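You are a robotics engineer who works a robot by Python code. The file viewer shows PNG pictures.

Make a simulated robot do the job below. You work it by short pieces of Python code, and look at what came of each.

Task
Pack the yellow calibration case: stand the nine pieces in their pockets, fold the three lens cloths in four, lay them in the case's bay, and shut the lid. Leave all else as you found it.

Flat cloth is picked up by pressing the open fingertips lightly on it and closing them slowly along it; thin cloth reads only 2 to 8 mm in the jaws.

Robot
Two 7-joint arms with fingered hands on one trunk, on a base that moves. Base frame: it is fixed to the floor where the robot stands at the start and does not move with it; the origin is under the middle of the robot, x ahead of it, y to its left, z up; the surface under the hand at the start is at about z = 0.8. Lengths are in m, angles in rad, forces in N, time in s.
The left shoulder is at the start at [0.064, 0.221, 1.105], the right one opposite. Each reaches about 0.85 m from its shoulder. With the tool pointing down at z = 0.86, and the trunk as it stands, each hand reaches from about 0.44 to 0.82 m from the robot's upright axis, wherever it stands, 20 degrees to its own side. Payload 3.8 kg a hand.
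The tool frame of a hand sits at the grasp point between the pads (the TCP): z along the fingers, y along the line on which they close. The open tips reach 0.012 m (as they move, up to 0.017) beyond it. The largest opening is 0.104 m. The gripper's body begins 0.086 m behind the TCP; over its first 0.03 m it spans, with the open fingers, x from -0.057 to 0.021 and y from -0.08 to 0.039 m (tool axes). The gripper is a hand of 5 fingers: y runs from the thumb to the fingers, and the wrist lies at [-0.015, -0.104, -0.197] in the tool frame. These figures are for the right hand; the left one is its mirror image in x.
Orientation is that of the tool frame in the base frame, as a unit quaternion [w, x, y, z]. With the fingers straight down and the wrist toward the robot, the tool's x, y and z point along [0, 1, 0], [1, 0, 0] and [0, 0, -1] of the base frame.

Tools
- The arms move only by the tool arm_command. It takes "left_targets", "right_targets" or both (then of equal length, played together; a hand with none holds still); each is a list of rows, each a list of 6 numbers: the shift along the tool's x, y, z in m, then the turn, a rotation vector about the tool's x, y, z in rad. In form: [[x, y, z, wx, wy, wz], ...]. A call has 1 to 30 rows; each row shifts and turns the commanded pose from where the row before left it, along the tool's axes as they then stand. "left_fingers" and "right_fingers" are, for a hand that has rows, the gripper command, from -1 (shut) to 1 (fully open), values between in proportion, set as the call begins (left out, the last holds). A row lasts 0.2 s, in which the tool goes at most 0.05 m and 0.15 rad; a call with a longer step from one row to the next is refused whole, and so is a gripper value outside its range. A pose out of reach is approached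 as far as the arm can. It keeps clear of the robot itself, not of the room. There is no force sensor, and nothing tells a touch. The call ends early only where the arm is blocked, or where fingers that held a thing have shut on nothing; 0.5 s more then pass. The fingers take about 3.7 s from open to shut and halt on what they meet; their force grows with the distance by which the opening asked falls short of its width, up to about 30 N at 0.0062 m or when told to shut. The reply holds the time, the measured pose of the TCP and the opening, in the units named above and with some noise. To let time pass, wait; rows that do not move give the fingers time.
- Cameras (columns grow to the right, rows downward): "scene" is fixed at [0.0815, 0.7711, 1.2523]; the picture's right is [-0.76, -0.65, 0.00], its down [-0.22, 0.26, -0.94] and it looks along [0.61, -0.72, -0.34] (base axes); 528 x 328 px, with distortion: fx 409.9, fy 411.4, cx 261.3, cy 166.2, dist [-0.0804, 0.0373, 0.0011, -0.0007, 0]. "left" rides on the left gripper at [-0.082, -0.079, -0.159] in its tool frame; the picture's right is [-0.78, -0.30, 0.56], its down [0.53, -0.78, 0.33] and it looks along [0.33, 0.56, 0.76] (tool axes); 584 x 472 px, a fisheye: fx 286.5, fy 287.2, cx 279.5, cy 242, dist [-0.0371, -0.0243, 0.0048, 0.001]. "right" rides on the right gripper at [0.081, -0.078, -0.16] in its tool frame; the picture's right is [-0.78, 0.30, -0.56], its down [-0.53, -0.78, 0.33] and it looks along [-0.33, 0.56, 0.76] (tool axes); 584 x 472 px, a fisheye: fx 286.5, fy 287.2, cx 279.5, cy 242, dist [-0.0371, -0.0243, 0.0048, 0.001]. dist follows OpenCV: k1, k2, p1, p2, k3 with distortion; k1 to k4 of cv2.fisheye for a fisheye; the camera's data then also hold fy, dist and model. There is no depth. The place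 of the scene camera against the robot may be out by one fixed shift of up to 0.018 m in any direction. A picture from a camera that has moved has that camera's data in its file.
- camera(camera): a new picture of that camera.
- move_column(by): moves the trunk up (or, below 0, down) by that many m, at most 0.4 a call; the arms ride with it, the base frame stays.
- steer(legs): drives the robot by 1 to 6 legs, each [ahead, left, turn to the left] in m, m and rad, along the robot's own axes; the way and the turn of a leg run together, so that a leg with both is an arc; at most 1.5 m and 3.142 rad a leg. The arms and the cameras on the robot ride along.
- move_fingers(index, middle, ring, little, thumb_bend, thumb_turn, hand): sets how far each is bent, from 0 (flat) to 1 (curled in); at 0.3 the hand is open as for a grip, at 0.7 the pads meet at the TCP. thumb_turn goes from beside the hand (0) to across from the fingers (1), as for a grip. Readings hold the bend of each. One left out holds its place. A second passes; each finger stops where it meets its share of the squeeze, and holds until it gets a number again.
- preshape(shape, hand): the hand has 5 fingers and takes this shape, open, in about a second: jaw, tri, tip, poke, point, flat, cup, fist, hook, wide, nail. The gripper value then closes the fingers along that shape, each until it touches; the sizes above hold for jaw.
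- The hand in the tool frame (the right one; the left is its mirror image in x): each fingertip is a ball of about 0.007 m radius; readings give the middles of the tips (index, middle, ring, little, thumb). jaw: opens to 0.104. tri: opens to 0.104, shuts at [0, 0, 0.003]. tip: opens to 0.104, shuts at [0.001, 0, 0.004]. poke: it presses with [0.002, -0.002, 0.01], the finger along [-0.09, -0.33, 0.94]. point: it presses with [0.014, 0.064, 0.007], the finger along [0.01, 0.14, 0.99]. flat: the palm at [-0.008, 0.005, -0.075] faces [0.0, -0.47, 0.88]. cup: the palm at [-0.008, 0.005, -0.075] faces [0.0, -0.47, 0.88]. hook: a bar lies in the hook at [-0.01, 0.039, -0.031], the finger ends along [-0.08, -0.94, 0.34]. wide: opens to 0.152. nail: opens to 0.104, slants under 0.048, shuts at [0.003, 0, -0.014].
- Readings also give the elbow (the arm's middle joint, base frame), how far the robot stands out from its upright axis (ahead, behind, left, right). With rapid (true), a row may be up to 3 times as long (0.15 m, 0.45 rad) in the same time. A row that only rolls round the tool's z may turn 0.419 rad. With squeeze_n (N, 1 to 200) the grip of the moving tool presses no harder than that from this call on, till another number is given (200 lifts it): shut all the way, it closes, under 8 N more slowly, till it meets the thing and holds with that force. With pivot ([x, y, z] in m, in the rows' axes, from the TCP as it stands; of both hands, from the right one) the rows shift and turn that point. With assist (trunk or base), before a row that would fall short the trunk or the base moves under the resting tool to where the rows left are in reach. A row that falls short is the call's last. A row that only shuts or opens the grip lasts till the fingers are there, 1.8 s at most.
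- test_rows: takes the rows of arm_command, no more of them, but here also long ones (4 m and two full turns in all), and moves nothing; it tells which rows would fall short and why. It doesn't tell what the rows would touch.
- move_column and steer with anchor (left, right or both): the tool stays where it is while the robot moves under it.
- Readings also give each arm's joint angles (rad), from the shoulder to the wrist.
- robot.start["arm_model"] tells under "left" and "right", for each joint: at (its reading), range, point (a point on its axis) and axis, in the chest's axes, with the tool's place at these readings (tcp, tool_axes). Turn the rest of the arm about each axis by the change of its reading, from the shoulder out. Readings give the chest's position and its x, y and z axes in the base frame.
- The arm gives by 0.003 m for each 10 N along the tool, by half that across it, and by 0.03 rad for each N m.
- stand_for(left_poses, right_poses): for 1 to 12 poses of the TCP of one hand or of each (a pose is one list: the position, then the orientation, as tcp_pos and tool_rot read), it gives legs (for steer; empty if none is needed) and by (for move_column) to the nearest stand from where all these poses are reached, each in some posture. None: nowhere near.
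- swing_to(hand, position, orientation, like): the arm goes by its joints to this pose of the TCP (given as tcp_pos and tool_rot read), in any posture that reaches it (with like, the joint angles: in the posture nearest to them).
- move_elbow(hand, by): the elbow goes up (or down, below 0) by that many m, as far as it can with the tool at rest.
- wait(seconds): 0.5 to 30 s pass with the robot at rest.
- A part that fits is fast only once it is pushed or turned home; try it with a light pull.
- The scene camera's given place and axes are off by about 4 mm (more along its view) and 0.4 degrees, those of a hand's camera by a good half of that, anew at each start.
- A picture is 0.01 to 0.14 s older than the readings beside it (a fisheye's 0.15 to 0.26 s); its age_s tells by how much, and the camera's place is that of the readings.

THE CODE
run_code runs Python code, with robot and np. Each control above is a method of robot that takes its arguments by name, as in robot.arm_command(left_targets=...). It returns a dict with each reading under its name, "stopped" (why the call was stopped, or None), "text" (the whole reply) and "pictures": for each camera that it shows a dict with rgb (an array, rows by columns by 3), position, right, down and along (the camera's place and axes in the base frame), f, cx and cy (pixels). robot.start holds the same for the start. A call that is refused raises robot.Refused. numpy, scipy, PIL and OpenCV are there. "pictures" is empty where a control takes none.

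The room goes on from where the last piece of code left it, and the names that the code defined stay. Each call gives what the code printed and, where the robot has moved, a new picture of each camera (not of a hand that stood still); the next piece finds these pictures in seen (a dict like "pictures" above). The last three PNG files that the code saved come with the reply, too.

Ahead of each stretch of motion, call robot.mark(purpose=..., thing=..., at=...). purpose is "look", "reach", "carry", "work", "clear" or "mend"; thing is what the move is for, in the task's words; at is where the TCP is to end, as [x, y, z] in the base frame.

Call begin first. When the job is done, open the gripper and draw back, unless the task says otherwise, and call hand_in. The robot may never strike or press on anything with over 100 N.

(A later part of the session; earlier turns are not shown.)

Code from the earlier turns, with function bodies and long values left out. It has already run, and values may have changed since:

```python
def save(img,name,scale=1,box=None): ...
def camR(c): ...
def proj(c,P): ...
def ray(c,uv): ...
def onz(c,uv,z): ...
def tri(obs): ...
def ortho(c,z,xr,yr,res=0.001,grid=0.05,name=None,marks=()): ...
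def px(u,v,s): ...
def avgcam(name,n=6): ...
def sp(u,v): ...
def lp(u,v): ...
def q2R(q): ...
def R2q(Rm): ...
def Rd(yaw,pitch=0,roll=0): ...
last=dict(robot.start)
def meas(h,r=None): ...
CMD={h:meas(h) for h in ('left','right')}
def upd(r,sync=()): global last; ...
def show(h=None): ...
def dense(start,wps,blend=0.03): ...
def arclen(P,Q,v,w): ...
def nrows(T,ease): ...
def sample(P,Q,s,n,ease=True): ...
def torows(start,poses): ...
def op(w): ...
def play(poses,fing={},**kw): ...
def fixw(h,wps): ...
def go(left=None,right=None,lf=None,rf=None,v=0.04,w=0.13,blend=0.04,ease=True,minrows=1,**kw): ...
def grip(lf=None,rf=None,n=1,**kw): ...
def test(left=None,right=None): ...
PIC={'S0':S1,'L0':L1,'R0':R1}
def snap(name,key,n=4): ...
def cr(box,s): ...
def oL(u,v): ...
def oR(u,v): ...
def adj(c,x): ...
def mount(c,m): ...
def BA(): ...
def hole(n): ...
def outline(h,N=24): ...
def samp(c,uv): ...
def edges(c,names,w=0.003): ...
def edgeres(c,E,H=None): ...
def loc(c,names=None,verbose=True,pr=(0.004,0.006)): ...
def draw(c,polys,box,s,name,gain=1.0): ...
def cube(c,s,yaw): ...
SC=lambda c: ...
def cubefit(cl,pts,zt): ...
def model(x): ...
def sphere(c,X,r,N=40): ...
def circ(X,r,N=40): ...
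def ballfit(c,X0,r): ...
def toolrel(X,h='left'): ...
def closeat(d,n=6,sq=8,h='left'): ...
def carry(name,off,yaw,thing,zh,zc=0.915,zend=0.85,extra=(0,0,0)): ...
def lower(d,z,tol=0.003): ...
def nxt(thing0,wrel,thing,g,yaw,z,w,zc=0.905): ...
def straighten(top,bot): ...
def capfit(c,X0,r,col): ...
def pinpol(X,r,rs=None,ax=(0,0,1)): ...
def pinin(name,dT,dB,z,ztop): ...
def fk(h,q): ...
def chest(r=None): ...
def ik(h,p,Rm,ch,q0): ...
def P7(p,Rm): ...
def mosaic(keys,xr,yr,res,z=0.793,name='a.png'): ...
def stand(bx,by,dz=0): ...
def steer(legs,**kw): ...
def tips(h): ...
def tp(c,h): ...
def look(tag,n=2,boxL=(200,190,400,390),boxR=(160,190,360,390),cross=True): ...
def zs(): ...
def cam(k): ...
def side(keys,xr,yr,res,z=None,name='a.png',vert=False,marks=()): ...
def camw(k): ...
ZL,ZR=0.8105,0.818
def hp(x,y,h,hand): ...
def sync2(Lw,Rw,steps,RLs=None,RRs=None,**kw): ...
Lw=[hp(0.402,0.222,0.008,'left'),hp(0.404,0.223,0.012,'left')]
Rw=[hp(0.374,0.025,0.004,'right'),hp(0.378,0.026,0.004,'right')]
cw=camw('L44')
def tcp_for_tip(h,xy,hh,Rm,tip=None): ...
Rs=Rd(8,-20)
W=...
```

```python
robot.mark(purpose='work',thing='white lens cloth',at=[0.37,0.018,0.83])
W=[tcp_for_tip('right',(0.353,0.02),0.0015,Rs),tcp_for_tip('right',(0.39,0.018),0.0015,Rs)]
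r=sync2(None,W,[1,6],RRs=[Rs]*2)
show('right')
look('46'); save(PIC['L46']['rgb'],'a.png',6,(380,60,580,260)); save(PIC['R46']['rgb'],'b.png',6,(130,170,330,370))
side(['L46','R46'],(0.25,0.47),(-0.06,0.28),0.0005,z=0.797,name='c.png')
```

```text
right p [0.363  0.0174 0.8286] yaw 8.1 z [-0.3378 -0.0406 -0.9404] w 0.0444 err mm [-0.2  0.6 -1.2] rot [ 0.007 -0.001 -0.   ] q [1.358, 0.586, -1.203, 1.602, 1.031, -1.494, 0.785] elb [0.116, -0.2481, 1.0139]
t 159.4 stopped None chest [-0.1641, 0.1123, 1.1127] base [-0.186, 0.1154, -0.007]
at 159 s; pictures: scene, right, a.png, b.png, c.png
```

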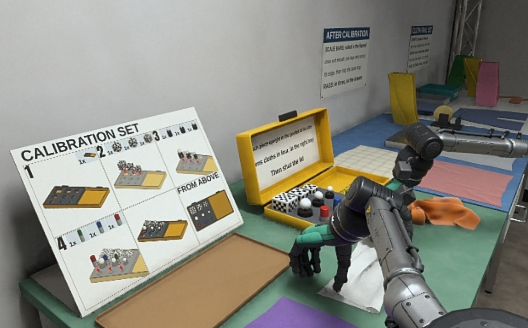

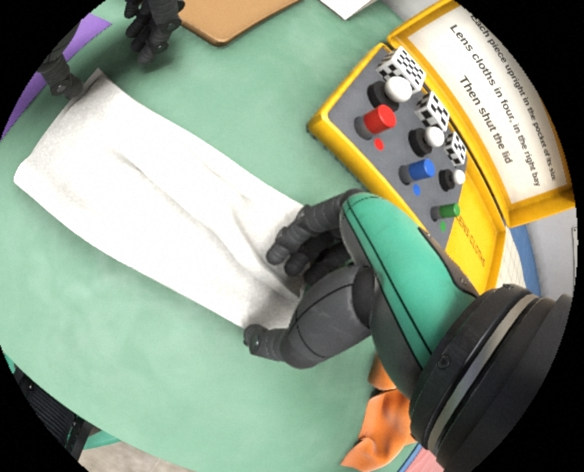

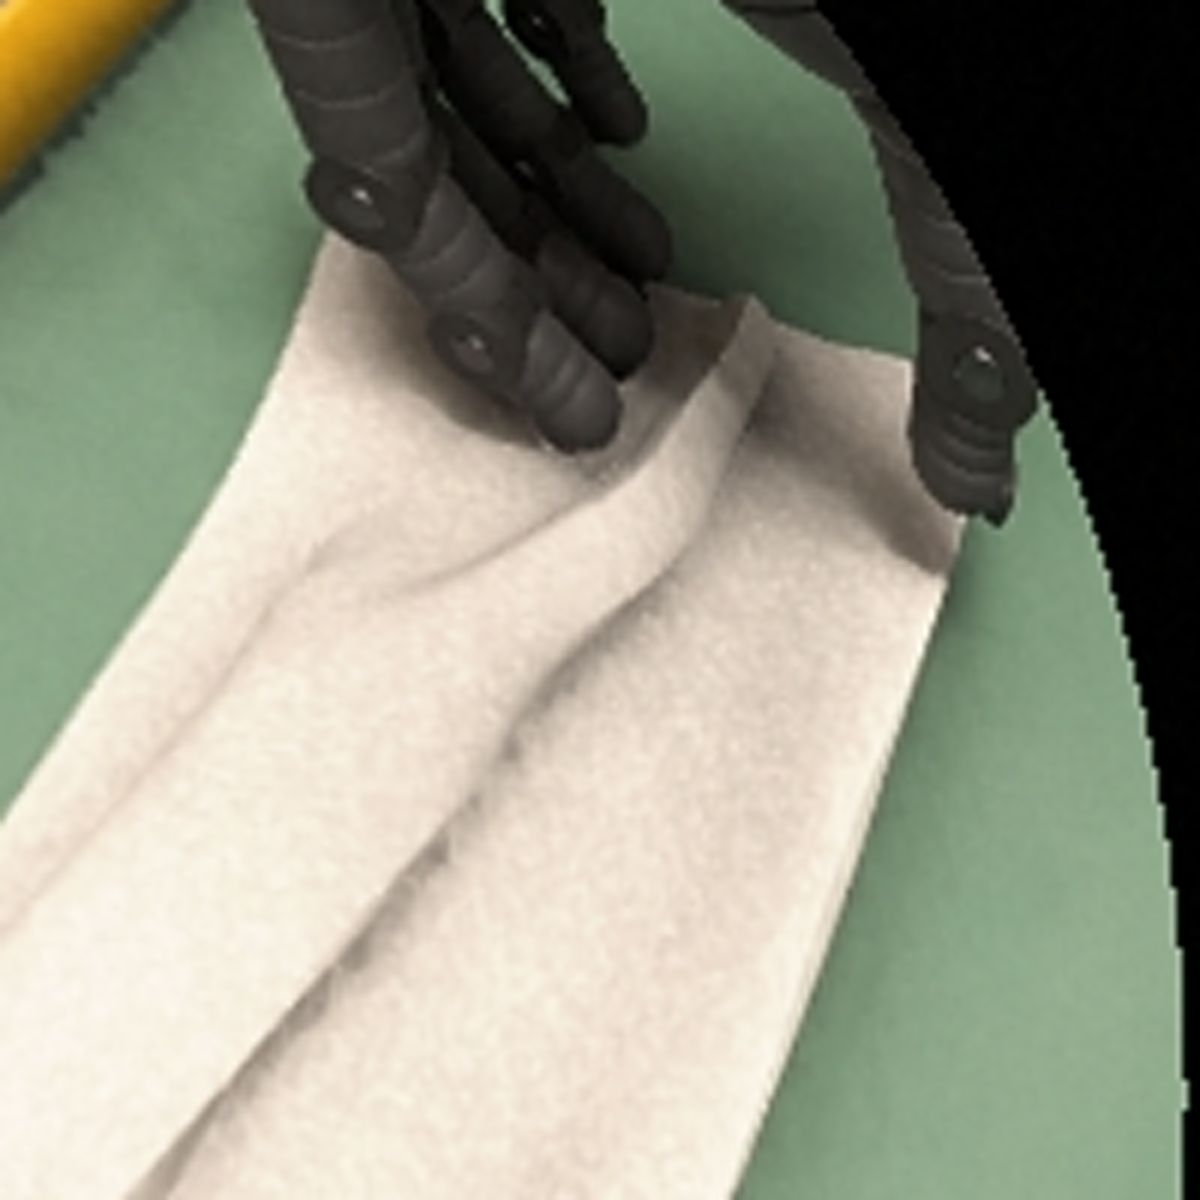

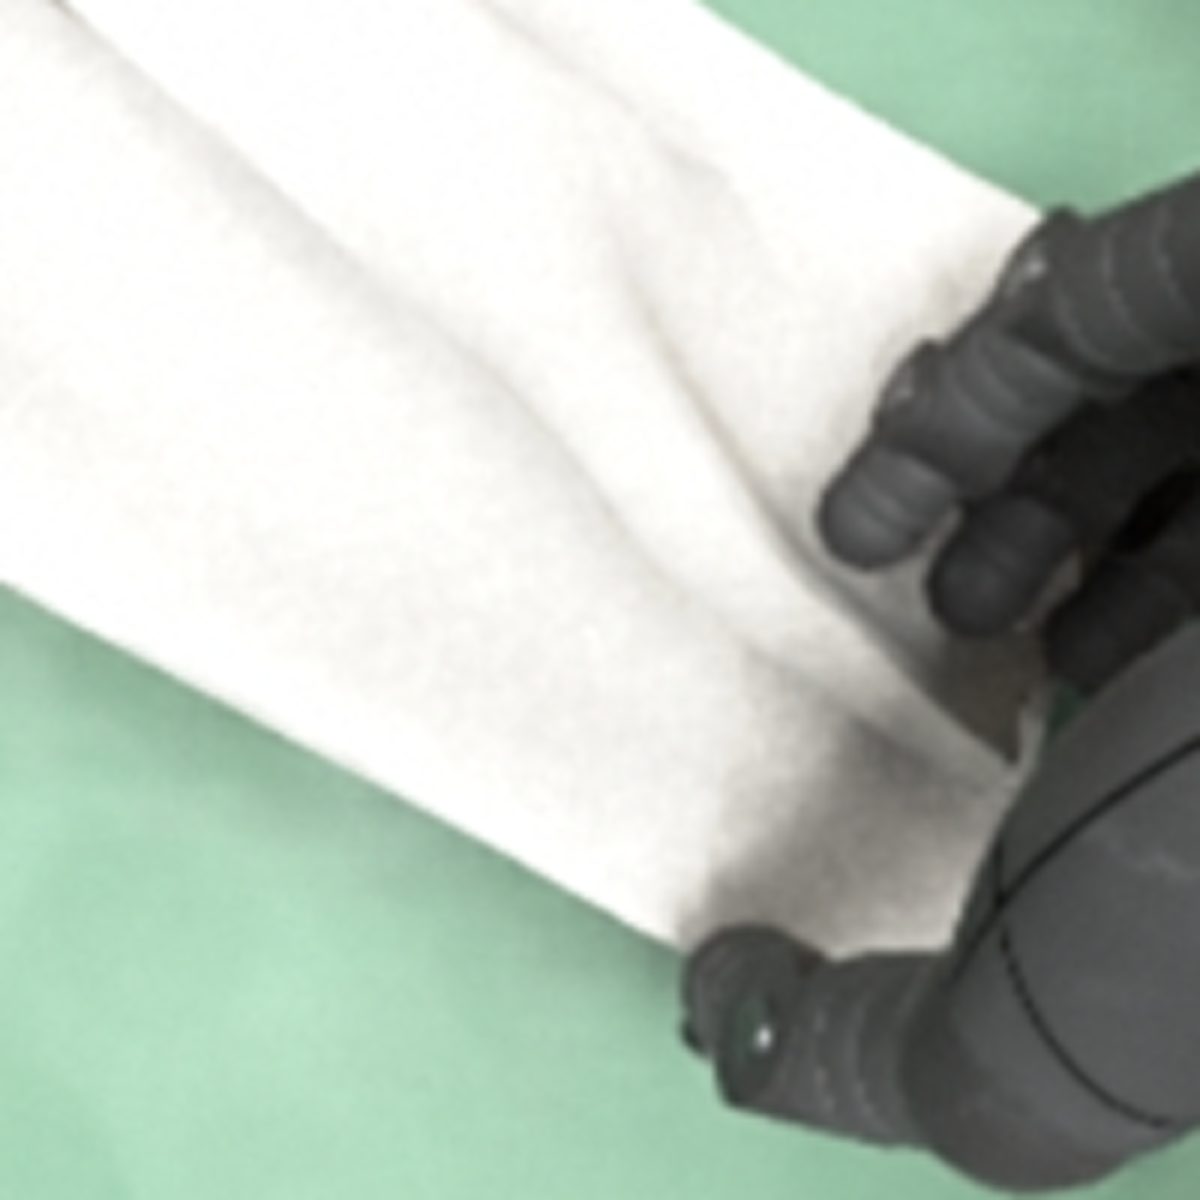

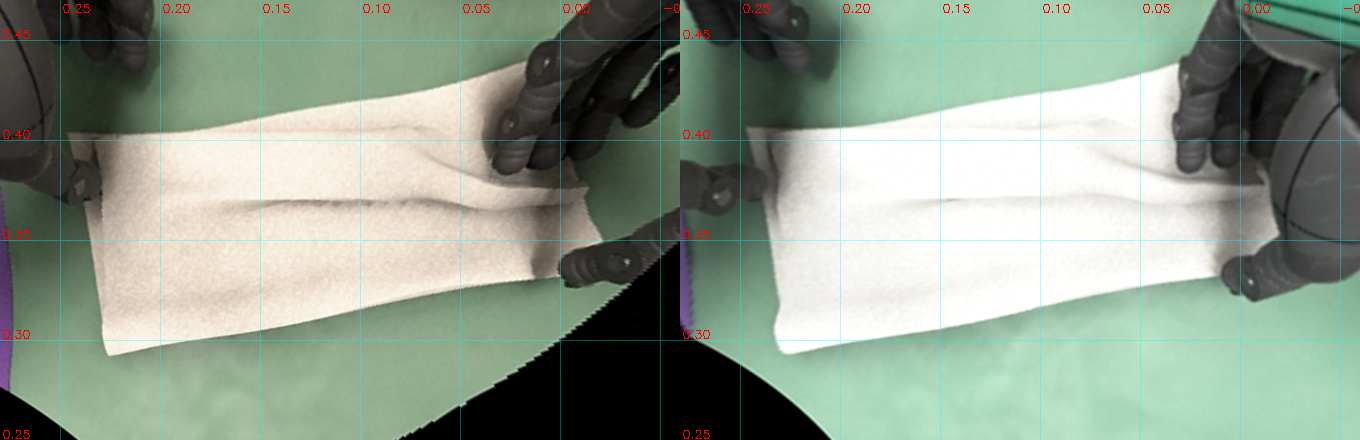

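```python
robot.mark(purpose='work',thing='white lens cloth',at=[0.39,0.02,0.817])
R1=Rd(9,-15); R2=Rd(9,0.7); tip=[-0.0025,0.021,0.004]
W=[tcp_for_tip('right',(0.393,0.021),0.003,R1,tip),np.array([0.372,0.020,ZR+0.002]),np.array([0.372,0.020,ZR-0.001])]
r=sync2(None,W,[4,3,2],RRs=[R1,R2,R2],rf=op(0.028))
show('right'); print(r['right_fingertips'])
snap('left','t',1); save(PIC['t']['rgb'],'b.png',6,(380,60,580,260))
yv=R2[:,1]*[1,1,0]
W=[W[-1]+0.0*yv,W[-1]+0.016*yv,W[-1]+0.016*yv]
r=sync2(None,W,[1,5,1],RRs=[R2]*3,rf=op(0.06))
show('right'); print(r['right_fingertips'])
snap('left','L47',2); snap('right','R47',2); save(PIC['L47']['rgb'],'a.png',6,(380,60,580,260))
side(['L47','R47'],(0.25,0.47),(-0.06,0.28),0.0005,z=0.797,name='c.png')
```

```text
right p [0.3715 0.0202 0.8177] yaw 9.0 z [ 0.0152  0.0055 -0.9999] w 0.0272 err mm [-0.5  0.2  0.7] rot [ 0.004 -0.003  0.   ] q [1.257, 0.738, -1.253, 1.878, 0.675, -1.243, 0.979] elb [0.0838, -0.285, 1.0001]
t 161.8 stopped None chest [-0.1643, 0.1122, 1.1125] base [-0.186, 0.1154, -0.007]
[[0.0059, 0.0213, 0.0037], [-0.0111, 0.0215, 0.0047], [-0.0268, 0.022, -0.0002], [-0.0425, 0.0239, -0.0125], [-0.0001, -0.0218, 0.0035]]
right p [0.3871 0.0227 0.8172] yaw 9.0 z [ 0.0139  0.0039 -0.9999] w 0.0224 err mm [-0.7  0.2  0.2] rot [ 0.002 -0.002  0.   ] q [1.267, 0.7, -1.25, 1.806, 0.688, -1.229, 0.948] elb [0.0911, -0.276, 0.9992]
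t 164.1 stopped None chest [-0.1645, 0.1122, 1.1125] base [-0.186, 0.1154, -0.007]
[[0.0065, 0.0147, 0.0036], [-0.0106, 0.0204, 0.0043], [-0.0274, 0.0139, 0.0001], [-0.0431, 0.0152, -0.0117], [-0.0002, -0.0166, 0.0019]]
at 164 s; pictures: scene, right, b.png, a.png, c.png
```

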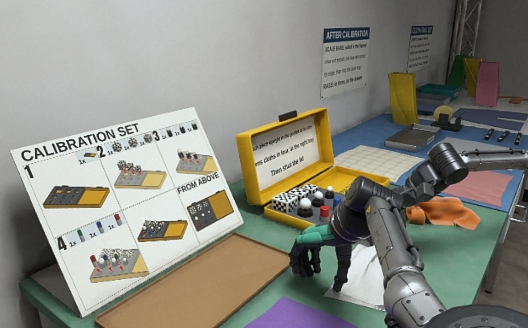

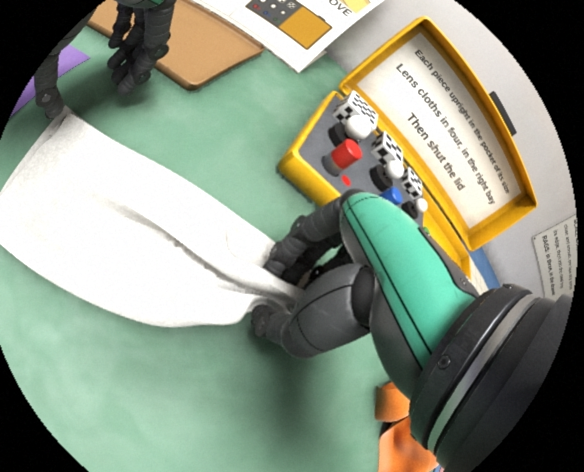

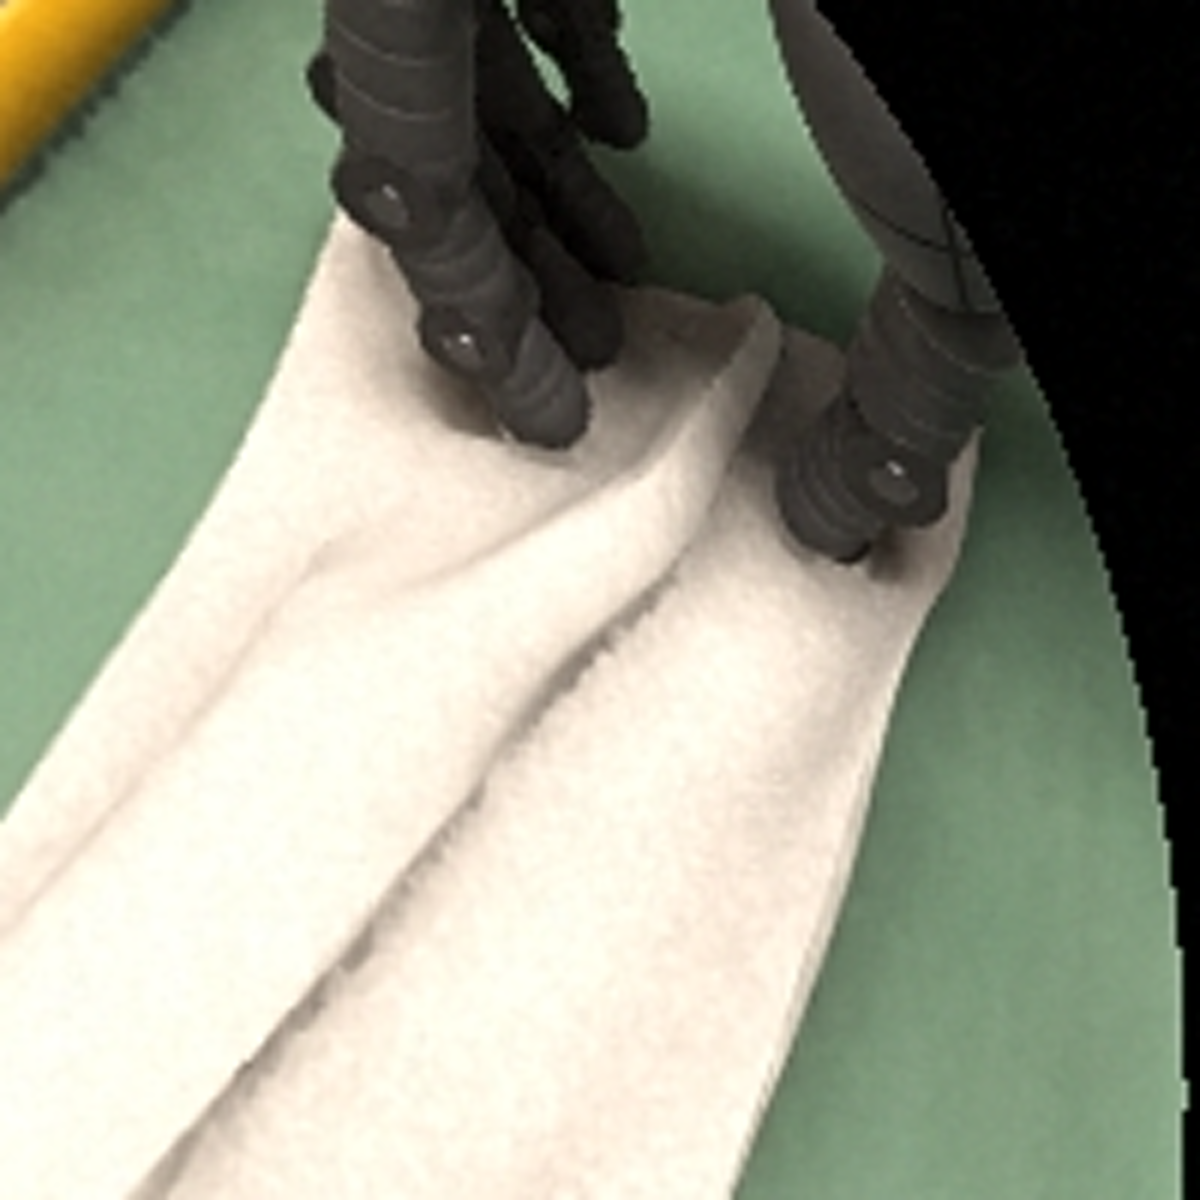

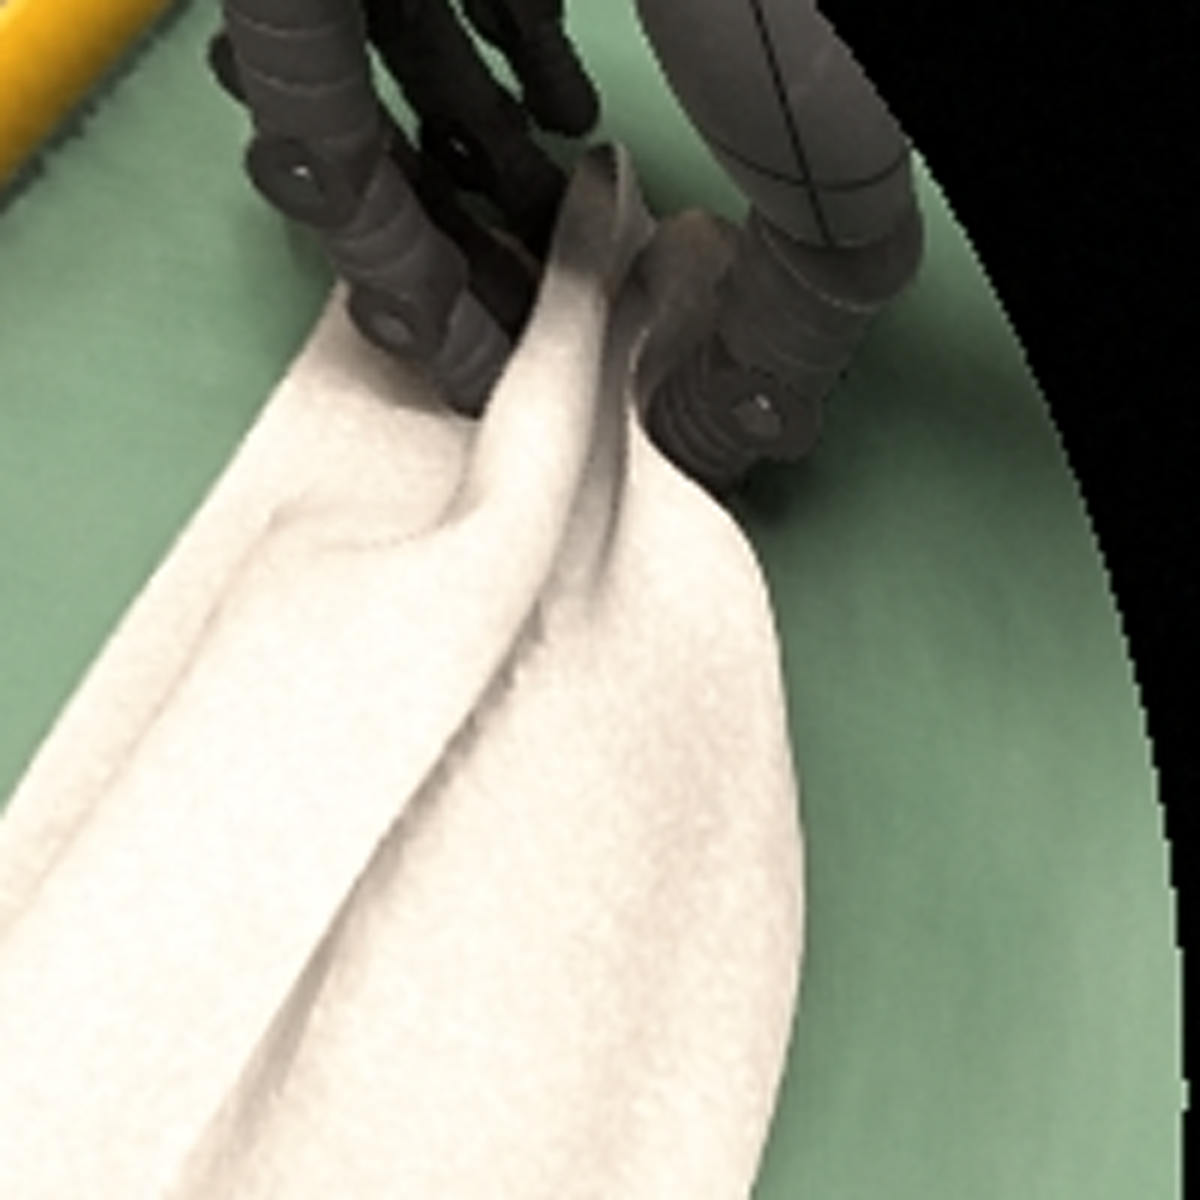

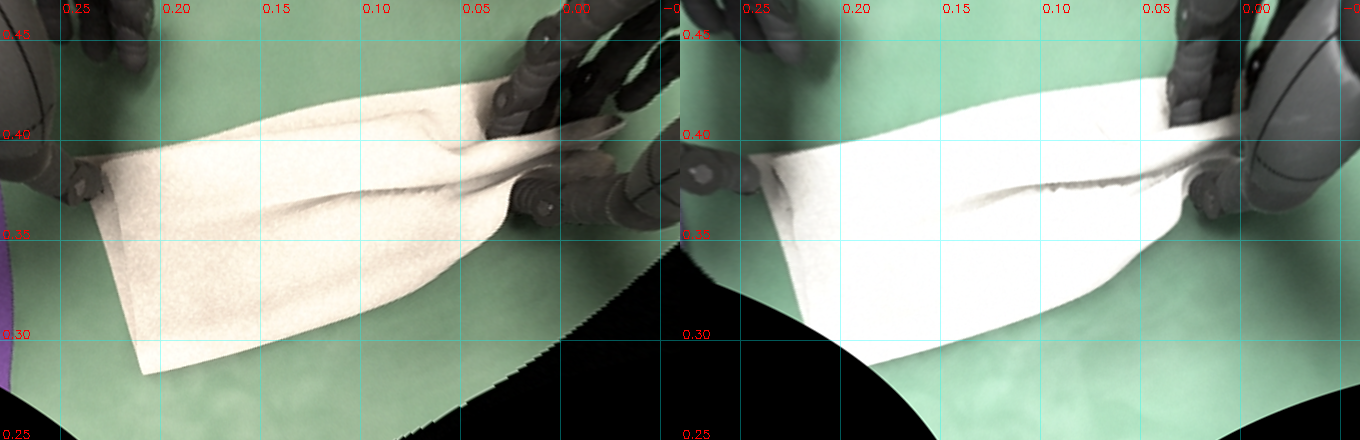

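```python
print(last['text'][:900])
robot.mark(purpose='mend',thing='white lens cloth',at=[0.39,0.0,0.89])
p=CMD['right'][0]
r=sync2(None,[p+[0,0,0.004],p+[0,0,0.005]],[1,5],rf=op(0.05)); show('right'); print(r['right_fingertips'])
r=go(right=[([0.385,0.015,0.86],Rd(15)),[0.37,0.0,0.89]],left=[([0.395,0.225,0.86],Rd(-15)),[0.38,0.225,0.88]],v=0.02)
show()
snap('left','L48',3); snap('right','R48',3); save(PIC['L48']['rgb'],'a.png',4,(280,60,580,400))
side(['L48','R48'],(0.25,0.47),(-0.06,0.28),0.0005,z=0.797,name='c.png')
```

```text
time_s: 164.1
left_tcp_pos: [0.4032, 0.2225, 0.8227]
left_tool_rot: [-0.002, 0.793, 0.609, -0.002]
left_width: 0.0452
left_shape: jaw
left_bend: [0.53, 0.53, 0.53, 0.52, 0.53, 1.0]
left_fingertips: [[-0.0059, 0.029, 0.0036], [0.011, 0.0297, 0.0043], [0.0282, 0.0297, -0.0003], [0.043, 0.0311, -0.0114], [0.0002, -0.0301, 0.0031]]
left_joint angles: [1.382, 0.763, -1.342, 1.742, 0.859, -1.096, 0.792]
left_elbow: [0.0931, 0.5139, 1.0259]
right_tcp_pos: [0.3871, 0.0227, 0.8172]
right_tool_rot: [0.004, 0.649, 0.76, 0.006]
right_width: 0.0224
right_shape: jaw
right_bend: [0.64, 0.61, 0.65, 0.65, 0.61, 1.0]
right_fingertips: [[0.0065, 0.0147, 0.0036], [-0.0106, 0.0204, 0.0043], [-0.0274, 0.0139, 0.0001], [-0.0431, 0.0152, -0.0117], [-0.0002, -0.0166, 0.0019]]
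right_joint angles: [1.267, 0.7, -1.25, 1.806, 0.688, -1.229, 0.948]
right_elbow: [0.0911, -0.276, 0.9992]
right joints allow a turn about
right p [0.3876 0.0226 0.8212] yaw 9.0 z [ 0.0111  0.0037 -0.9999] w 0.049 err mm [-0.2  0.1 -0.8] rot [0.002 0.001 0.   ] q [1.274, 0.7, -1.244, 1.808, 0.695, -1.237, 0.942] elb [0.092, -0.2758, 1.0009]
t 165.6 stopped None chest [-0.1641, 0.1122, 1.1124] base [-0.186, 0.1154, -0.007]
[[0.006, 0.0318, 0.0037], [-0.0106, 0.0315, 0.004], [-0.027, 0.0333, 0.0005], [-0.0432, 0.0348, -0.012], [0.0005, -0.0324, 0.0027]]
left p [0.3794 0.2248 0.8804] yaw -15.0 z [-0.0016 -0.0012 -1.    ] w 0.0452 err mm [-0.6 -0.2  0.4] rot [-0.001  0.002  0.001] q [1.442, 0.827, -1.279, 1.883, 0.93, -1.22, 0.81] elb [0.085, 0.5289, 1.046]
right p [ 0.3691 -0.0001  0.8896] yaw 14.7 z [ 0.0012  0.0016 -1.    ] w 0.049 err mm [-0.9 -0.1 -0.4] rot [ 0.002 -0.001 -0.005] q [1.363, 0.82, -1.168, 1.927, 0.901, -1.292, 0.796] elb [0.0811, -0.304, 1.032]
t 167.2 stopped None chest [-0.1643, 0.1123, 1.113] base [-0.186, 0.1154, -0.007]
at 167 s; pictures: scene, right, left, a.png, c.png
```

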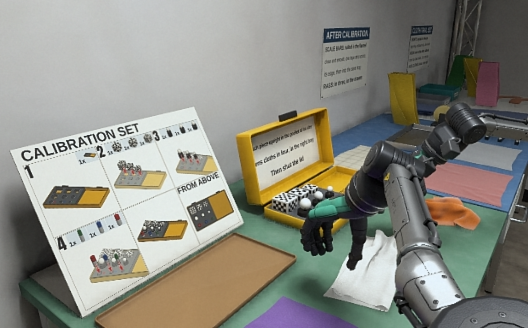

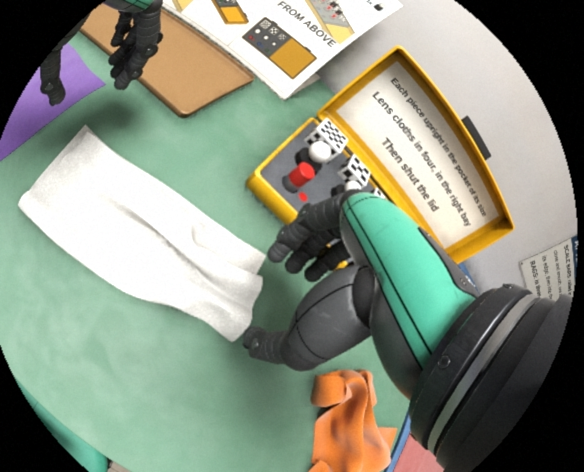

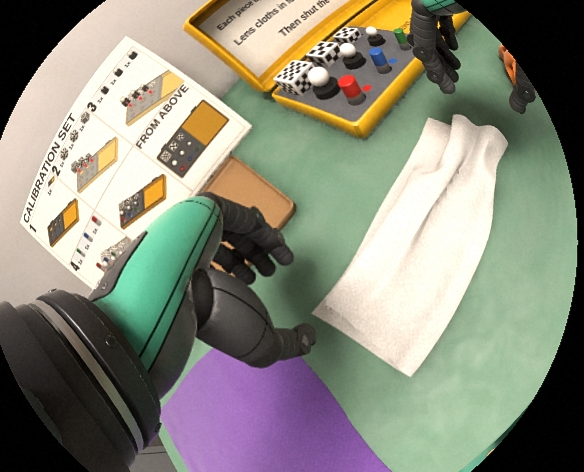

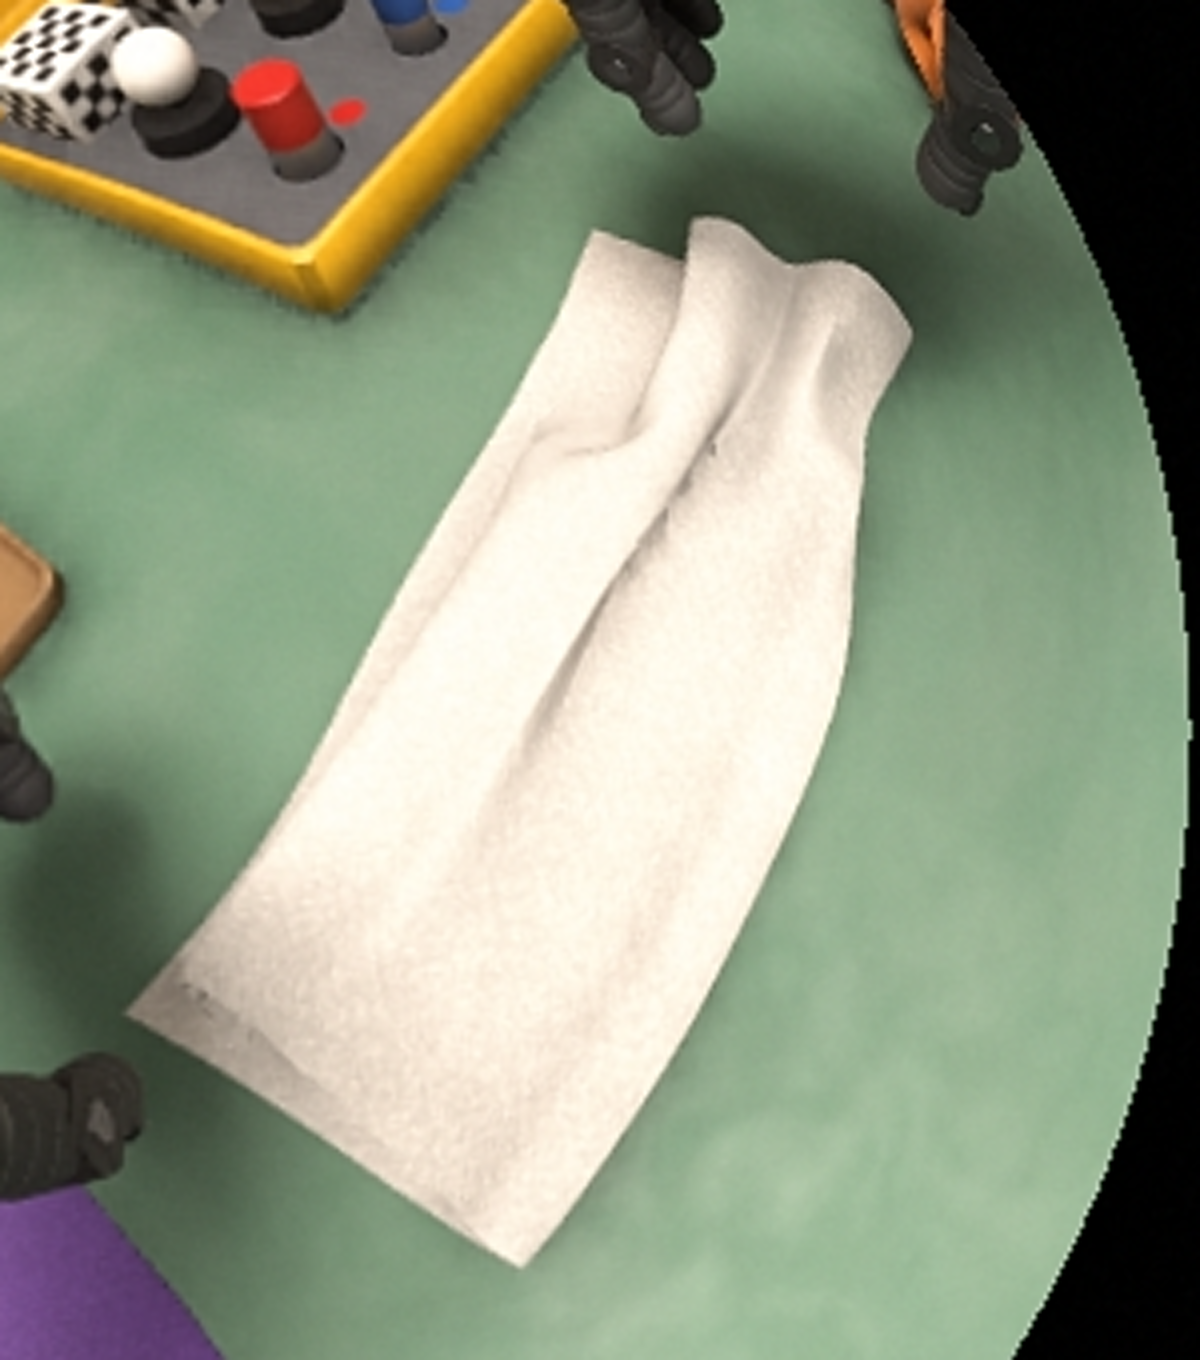

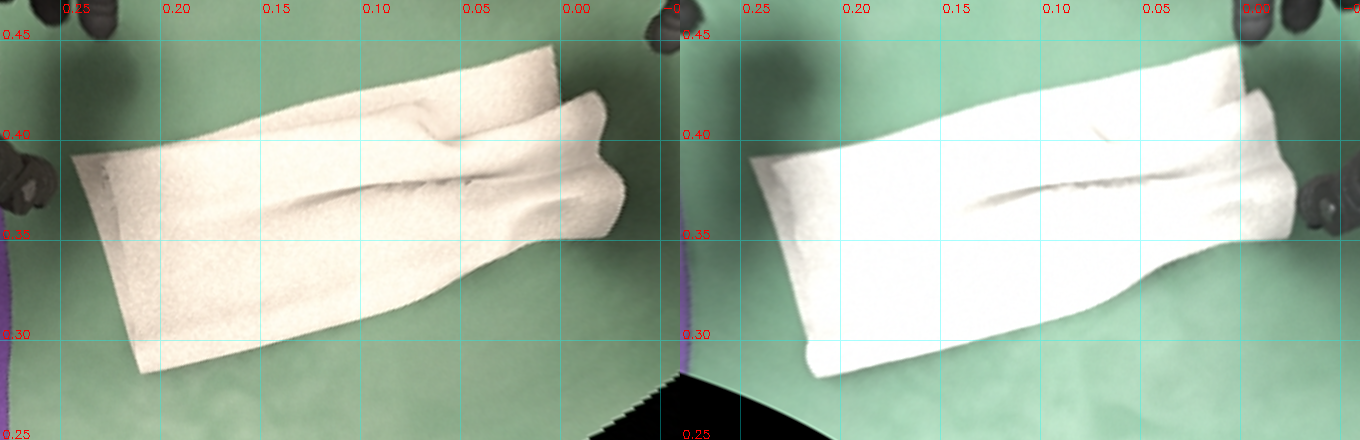

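```python
robot.mark(purpose='mend',thing='white lens cloth',at=[0.296,0.187,0.81])
RL,RR=Rd(-4,0.4),Rd(34,0.4)
nrm=np.array([np.cos(np.radians(16)),np.sin(np.radians(16))])
gL=np.array([0.290,0.186])+0.008*nrm; gR=np.array([0.347,0.016])+0.008*nrm
Lw=[([gL[0],gL[1],0.85],RL),[gL[0],gL[1],0.8097]]; Rw=[([gR[0],gR[1],0.858],RR),[gR[0],gR[1],0.817]]
print(test(left=Lw,right=Rw)['text'][:200])
r=sync2([Lw[0][0],[gL[0],gL[1],0.818],Lw[1]],[Rw[0][0],[gR[0],gR[1],0.825],Rw[1]],[5,3,2],RLs=[RL]*3,RRs=[RR]*3,lf=op(0.026),rf=op(0.026))
show(); look('49')
```

```text
every row is in reach
left fingertips at the last pose, as now bent (base frame): [[0.326, 0.18, 0.807], [0.328, 0.197, 0.807], [0.329, 0.214, 0.811], [0.332, 0.229, 0.823], [0.266, 0.19, 0.807]]
righ
left p [0.2974 0.1876 0.811 ] yaw -4.3 z [ 0.0126 -0.0047 -0.9999] w 0.0253 err mm [-0.3 -0.6  1.3] rot [-0.004 -0.006 -0.005] q [1.314, 0.796, -1.422, 2.129, 0.59, -1.377, 1.293] elb [0.081, 0.5211, 1.0121]
right p [0.3545 0.0181 0.8174] yaw 34.1 z [ 0.0091  0.0043 -0.9999] w 0.0248 err mm [-0.2 -0.1  0.4] rot [ 0.    -0.003  0.001] q [1.253, 0.845, -1.241, 1.881, 0.967, -1.011, 0.454] elb [0.0669, -0.309, 1.0089]
t 169.6 stopped None chest [-0.1647, 0.1122, 1.1125] base [-0.186, 0.1154, -0.007]
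at 170 s; pictures: scene, right, left, a.png, b.png
```

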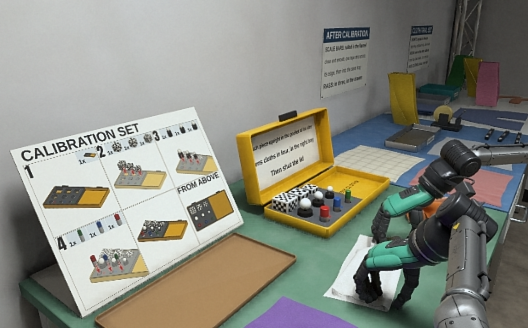

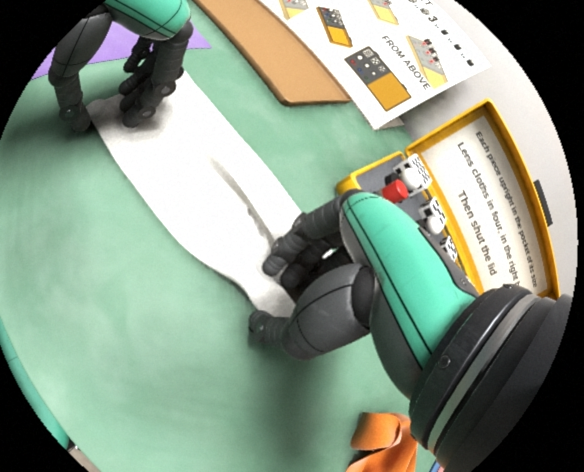

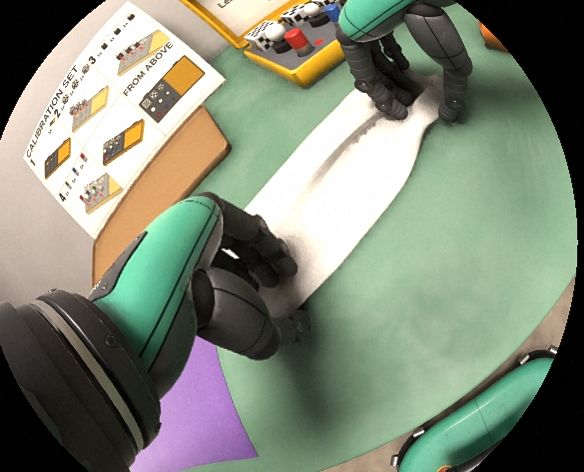

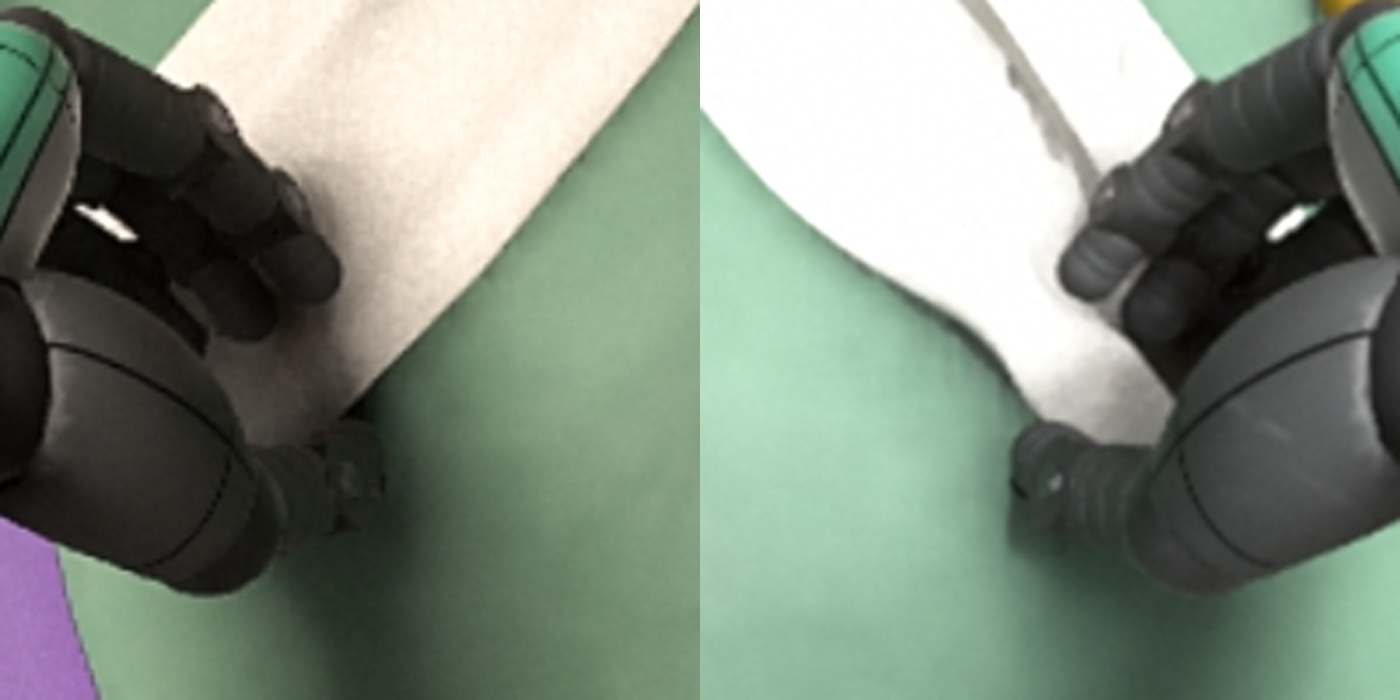

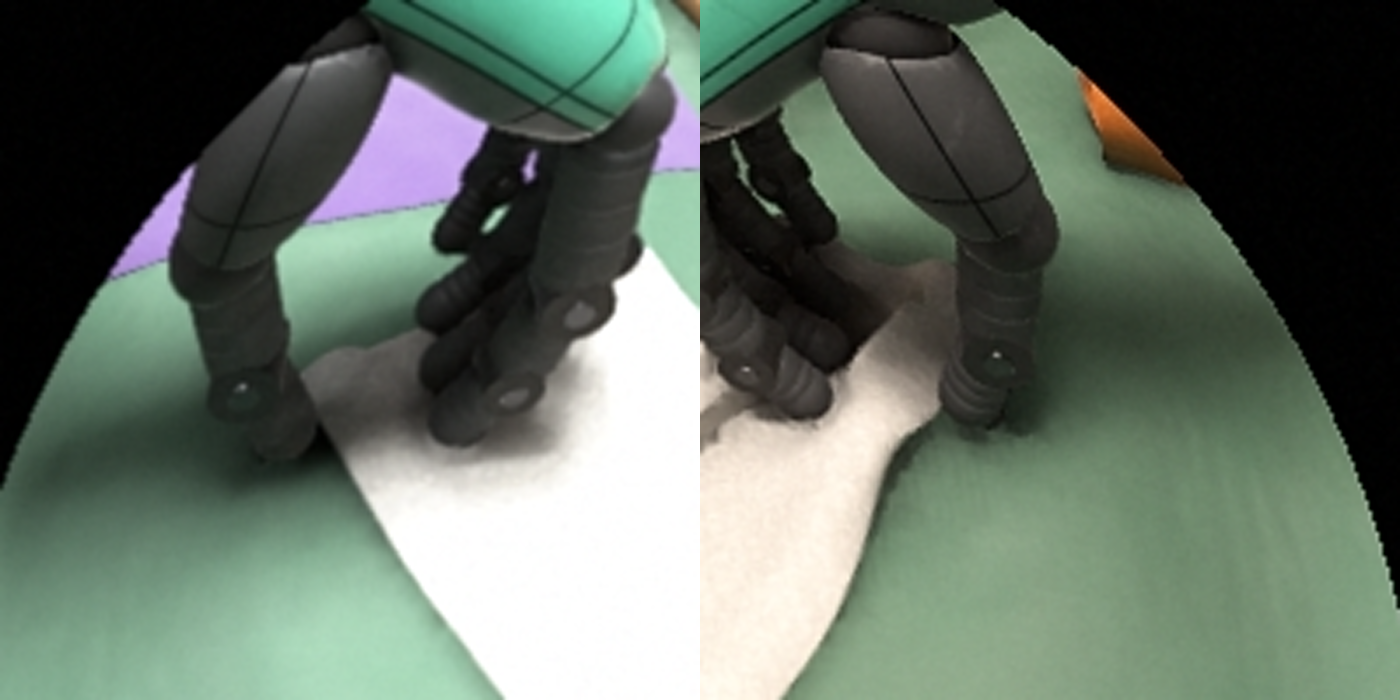

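```python
r=grip(lf=-1,rf=-1); show(); print(r['left_fingertips'],r['right_fingertips'])
look('50')
```

```text
left p [0.2971 0.1879 0.8107] yaw -4.3 z [ 0.0097 -0.0046 -0.9999] w 0.0 err mm [-0.6 -0.3  1. ] rot [-0.004 -0.003 -0.005] q [1.316, 0.796, -1.422, 2.129, 0.592, -1.377, 1.292] elb [0.081, 0.5211, 1.0121]
right p [0.3542 0.0193 0.8186] yaw 34.1 z [ 0.01    0.006  -0.9999] w 0.0 err mm [-0.5  1.1  1.6] rot [ 0.002 -0.004  0.001] q [1.255, 0.843, -1.239, 1.883, 0.969, -1.011, 0.456] elb [0.0669, -0.309, 1.0089]
t 171.7 stopped None chest [-0.1649, 0.1122, 1.1127] base [-0.186, 0.1154, -0.007]
[[-0.0064, 0.0031, 0.0045], [0.0108, -0.0015, 0.0033], [0.0279, -0.001, 0.0007], [0.0426, 0.0021, -0.0117], [0.0008, -0.0001, 0.0014]] [[0.0071, 0.0041, 0.0054], [-0.0072, 0.0032, 0.0044], [-0.0268, -0.0003, 0.0008], [-0.0434, 0.0009, -0.0128], [0.0024, -0.0085, 0.0045]]
at 172 s; pictures: scene, right, left, a.png, b.png
```

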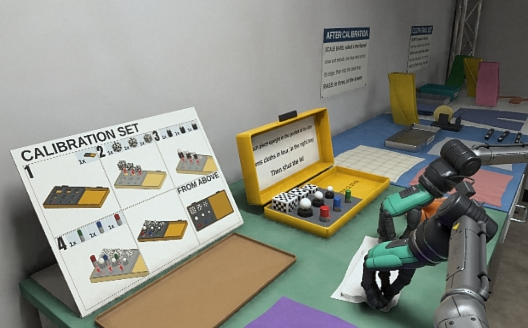

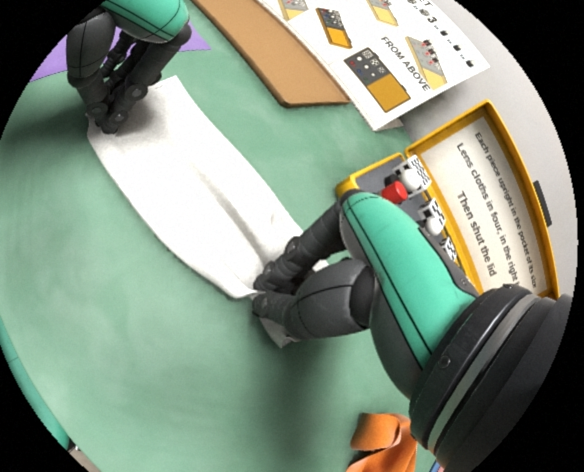

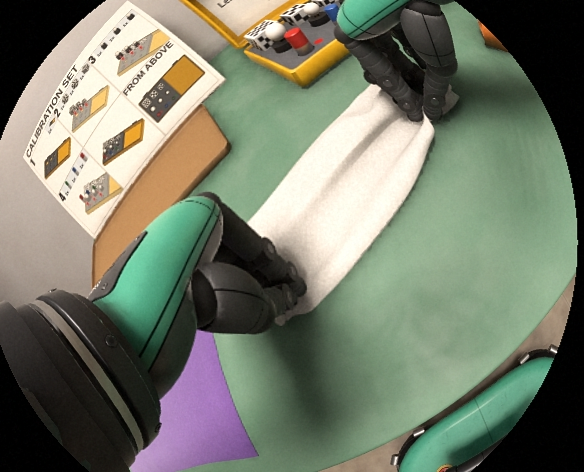

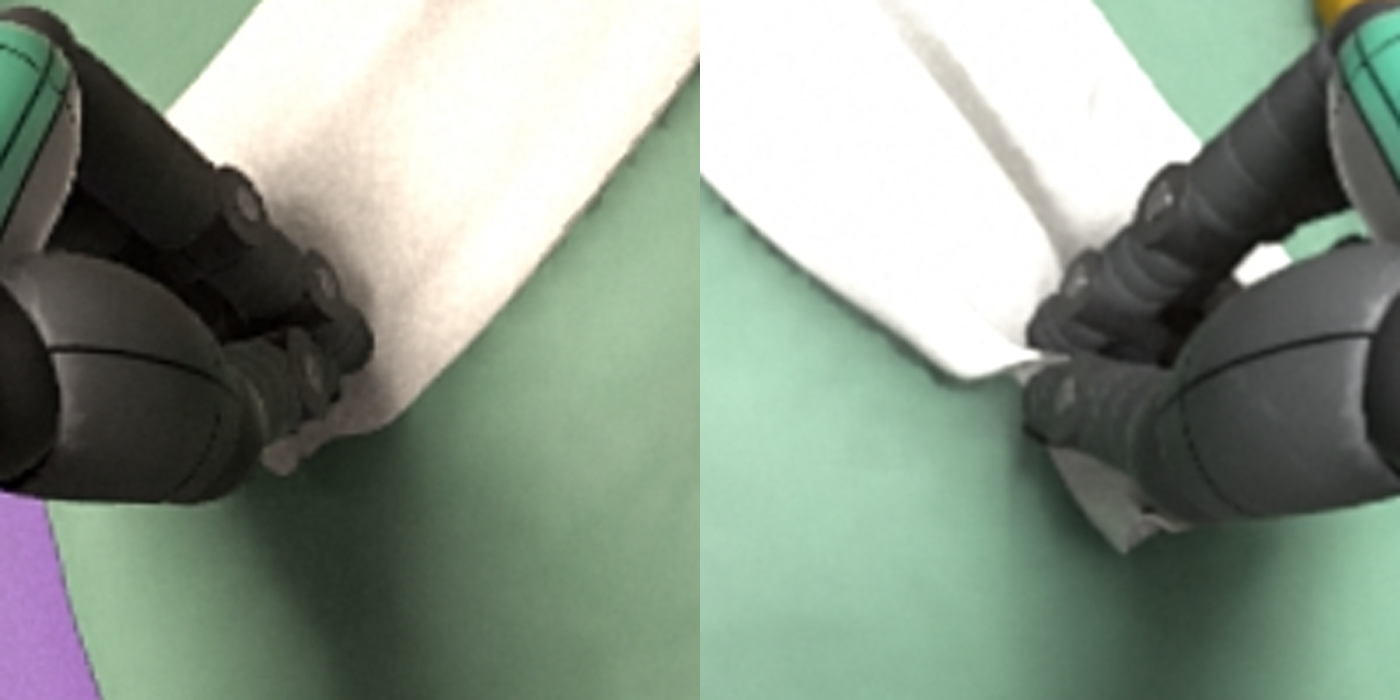

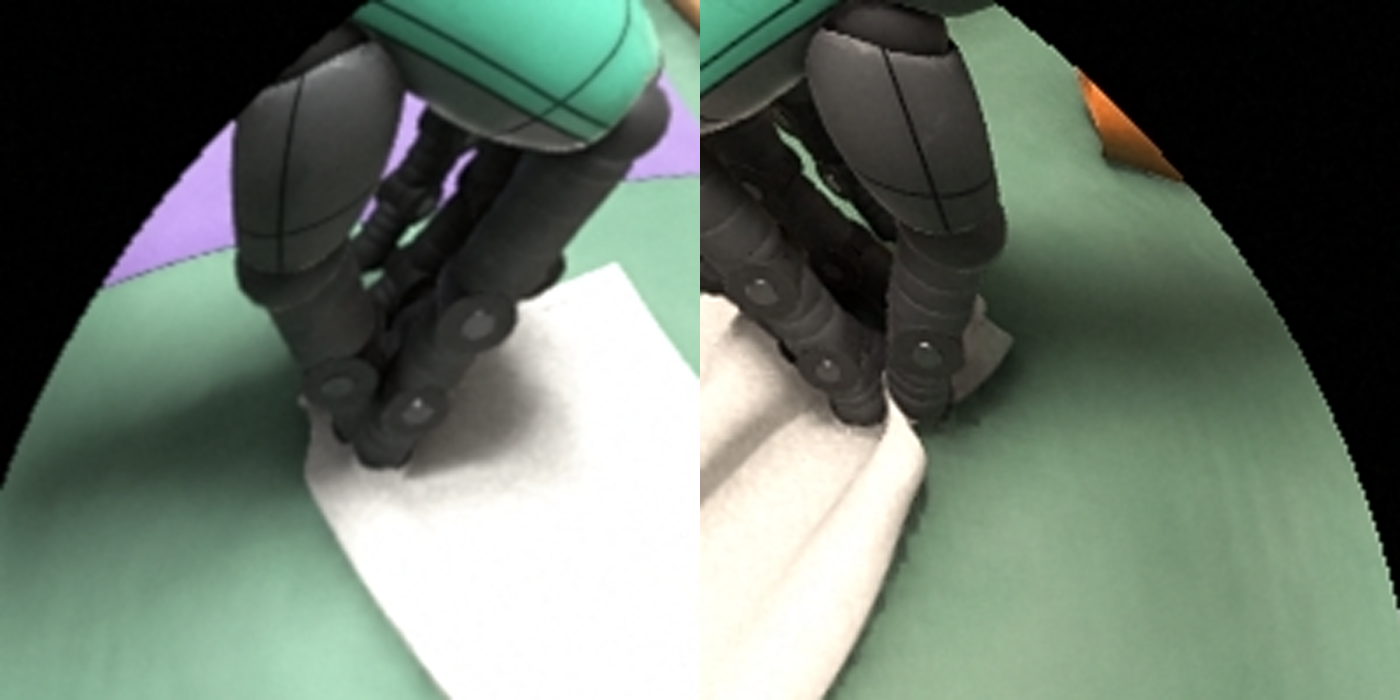

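```python
robot.mark(purpose='mend',thing='white lens cloth',at=[0.34,0.2,0.95])
r=sync2([[0.305,0.190,ZL+0.035]],[[0.358,0.019,ZR+0.035]],[4])
show(); look('51')
```

```text
left p [0.3042 0.1898 0.8457] yaw -4.3 z [ 0.0097 -0.0046 -0.9999] w 0.0 err mm [-0.8 -0.2  0.2] rot [-0.004 -0.003 -0.005] q [1.365, 0.798, -1.36, 2.14, 0.679, -1.428, 1.25] elb [0.085, 0.5221, 1.0241]
right p [0.3575 0.0197 0.8525] yaw 34.1 z [ 0.0081  0.0025 -1.    ] w 0.0 err mm [-0.5  0.7 -0.5] rot [-0.001 -0.002  0.001] q [1.306, 0.84, -1.201, 1.895, 1.026, -1.082, 0.443] elb [0.073, -0.3081, 1.02]
t 173.2 stopped None chest [-0.1642, 0.1121, 1.1125] base [-0.186, 0.1154, -0.007]
at 174 s; pictures: scene, right, left, a.png, b.png
```

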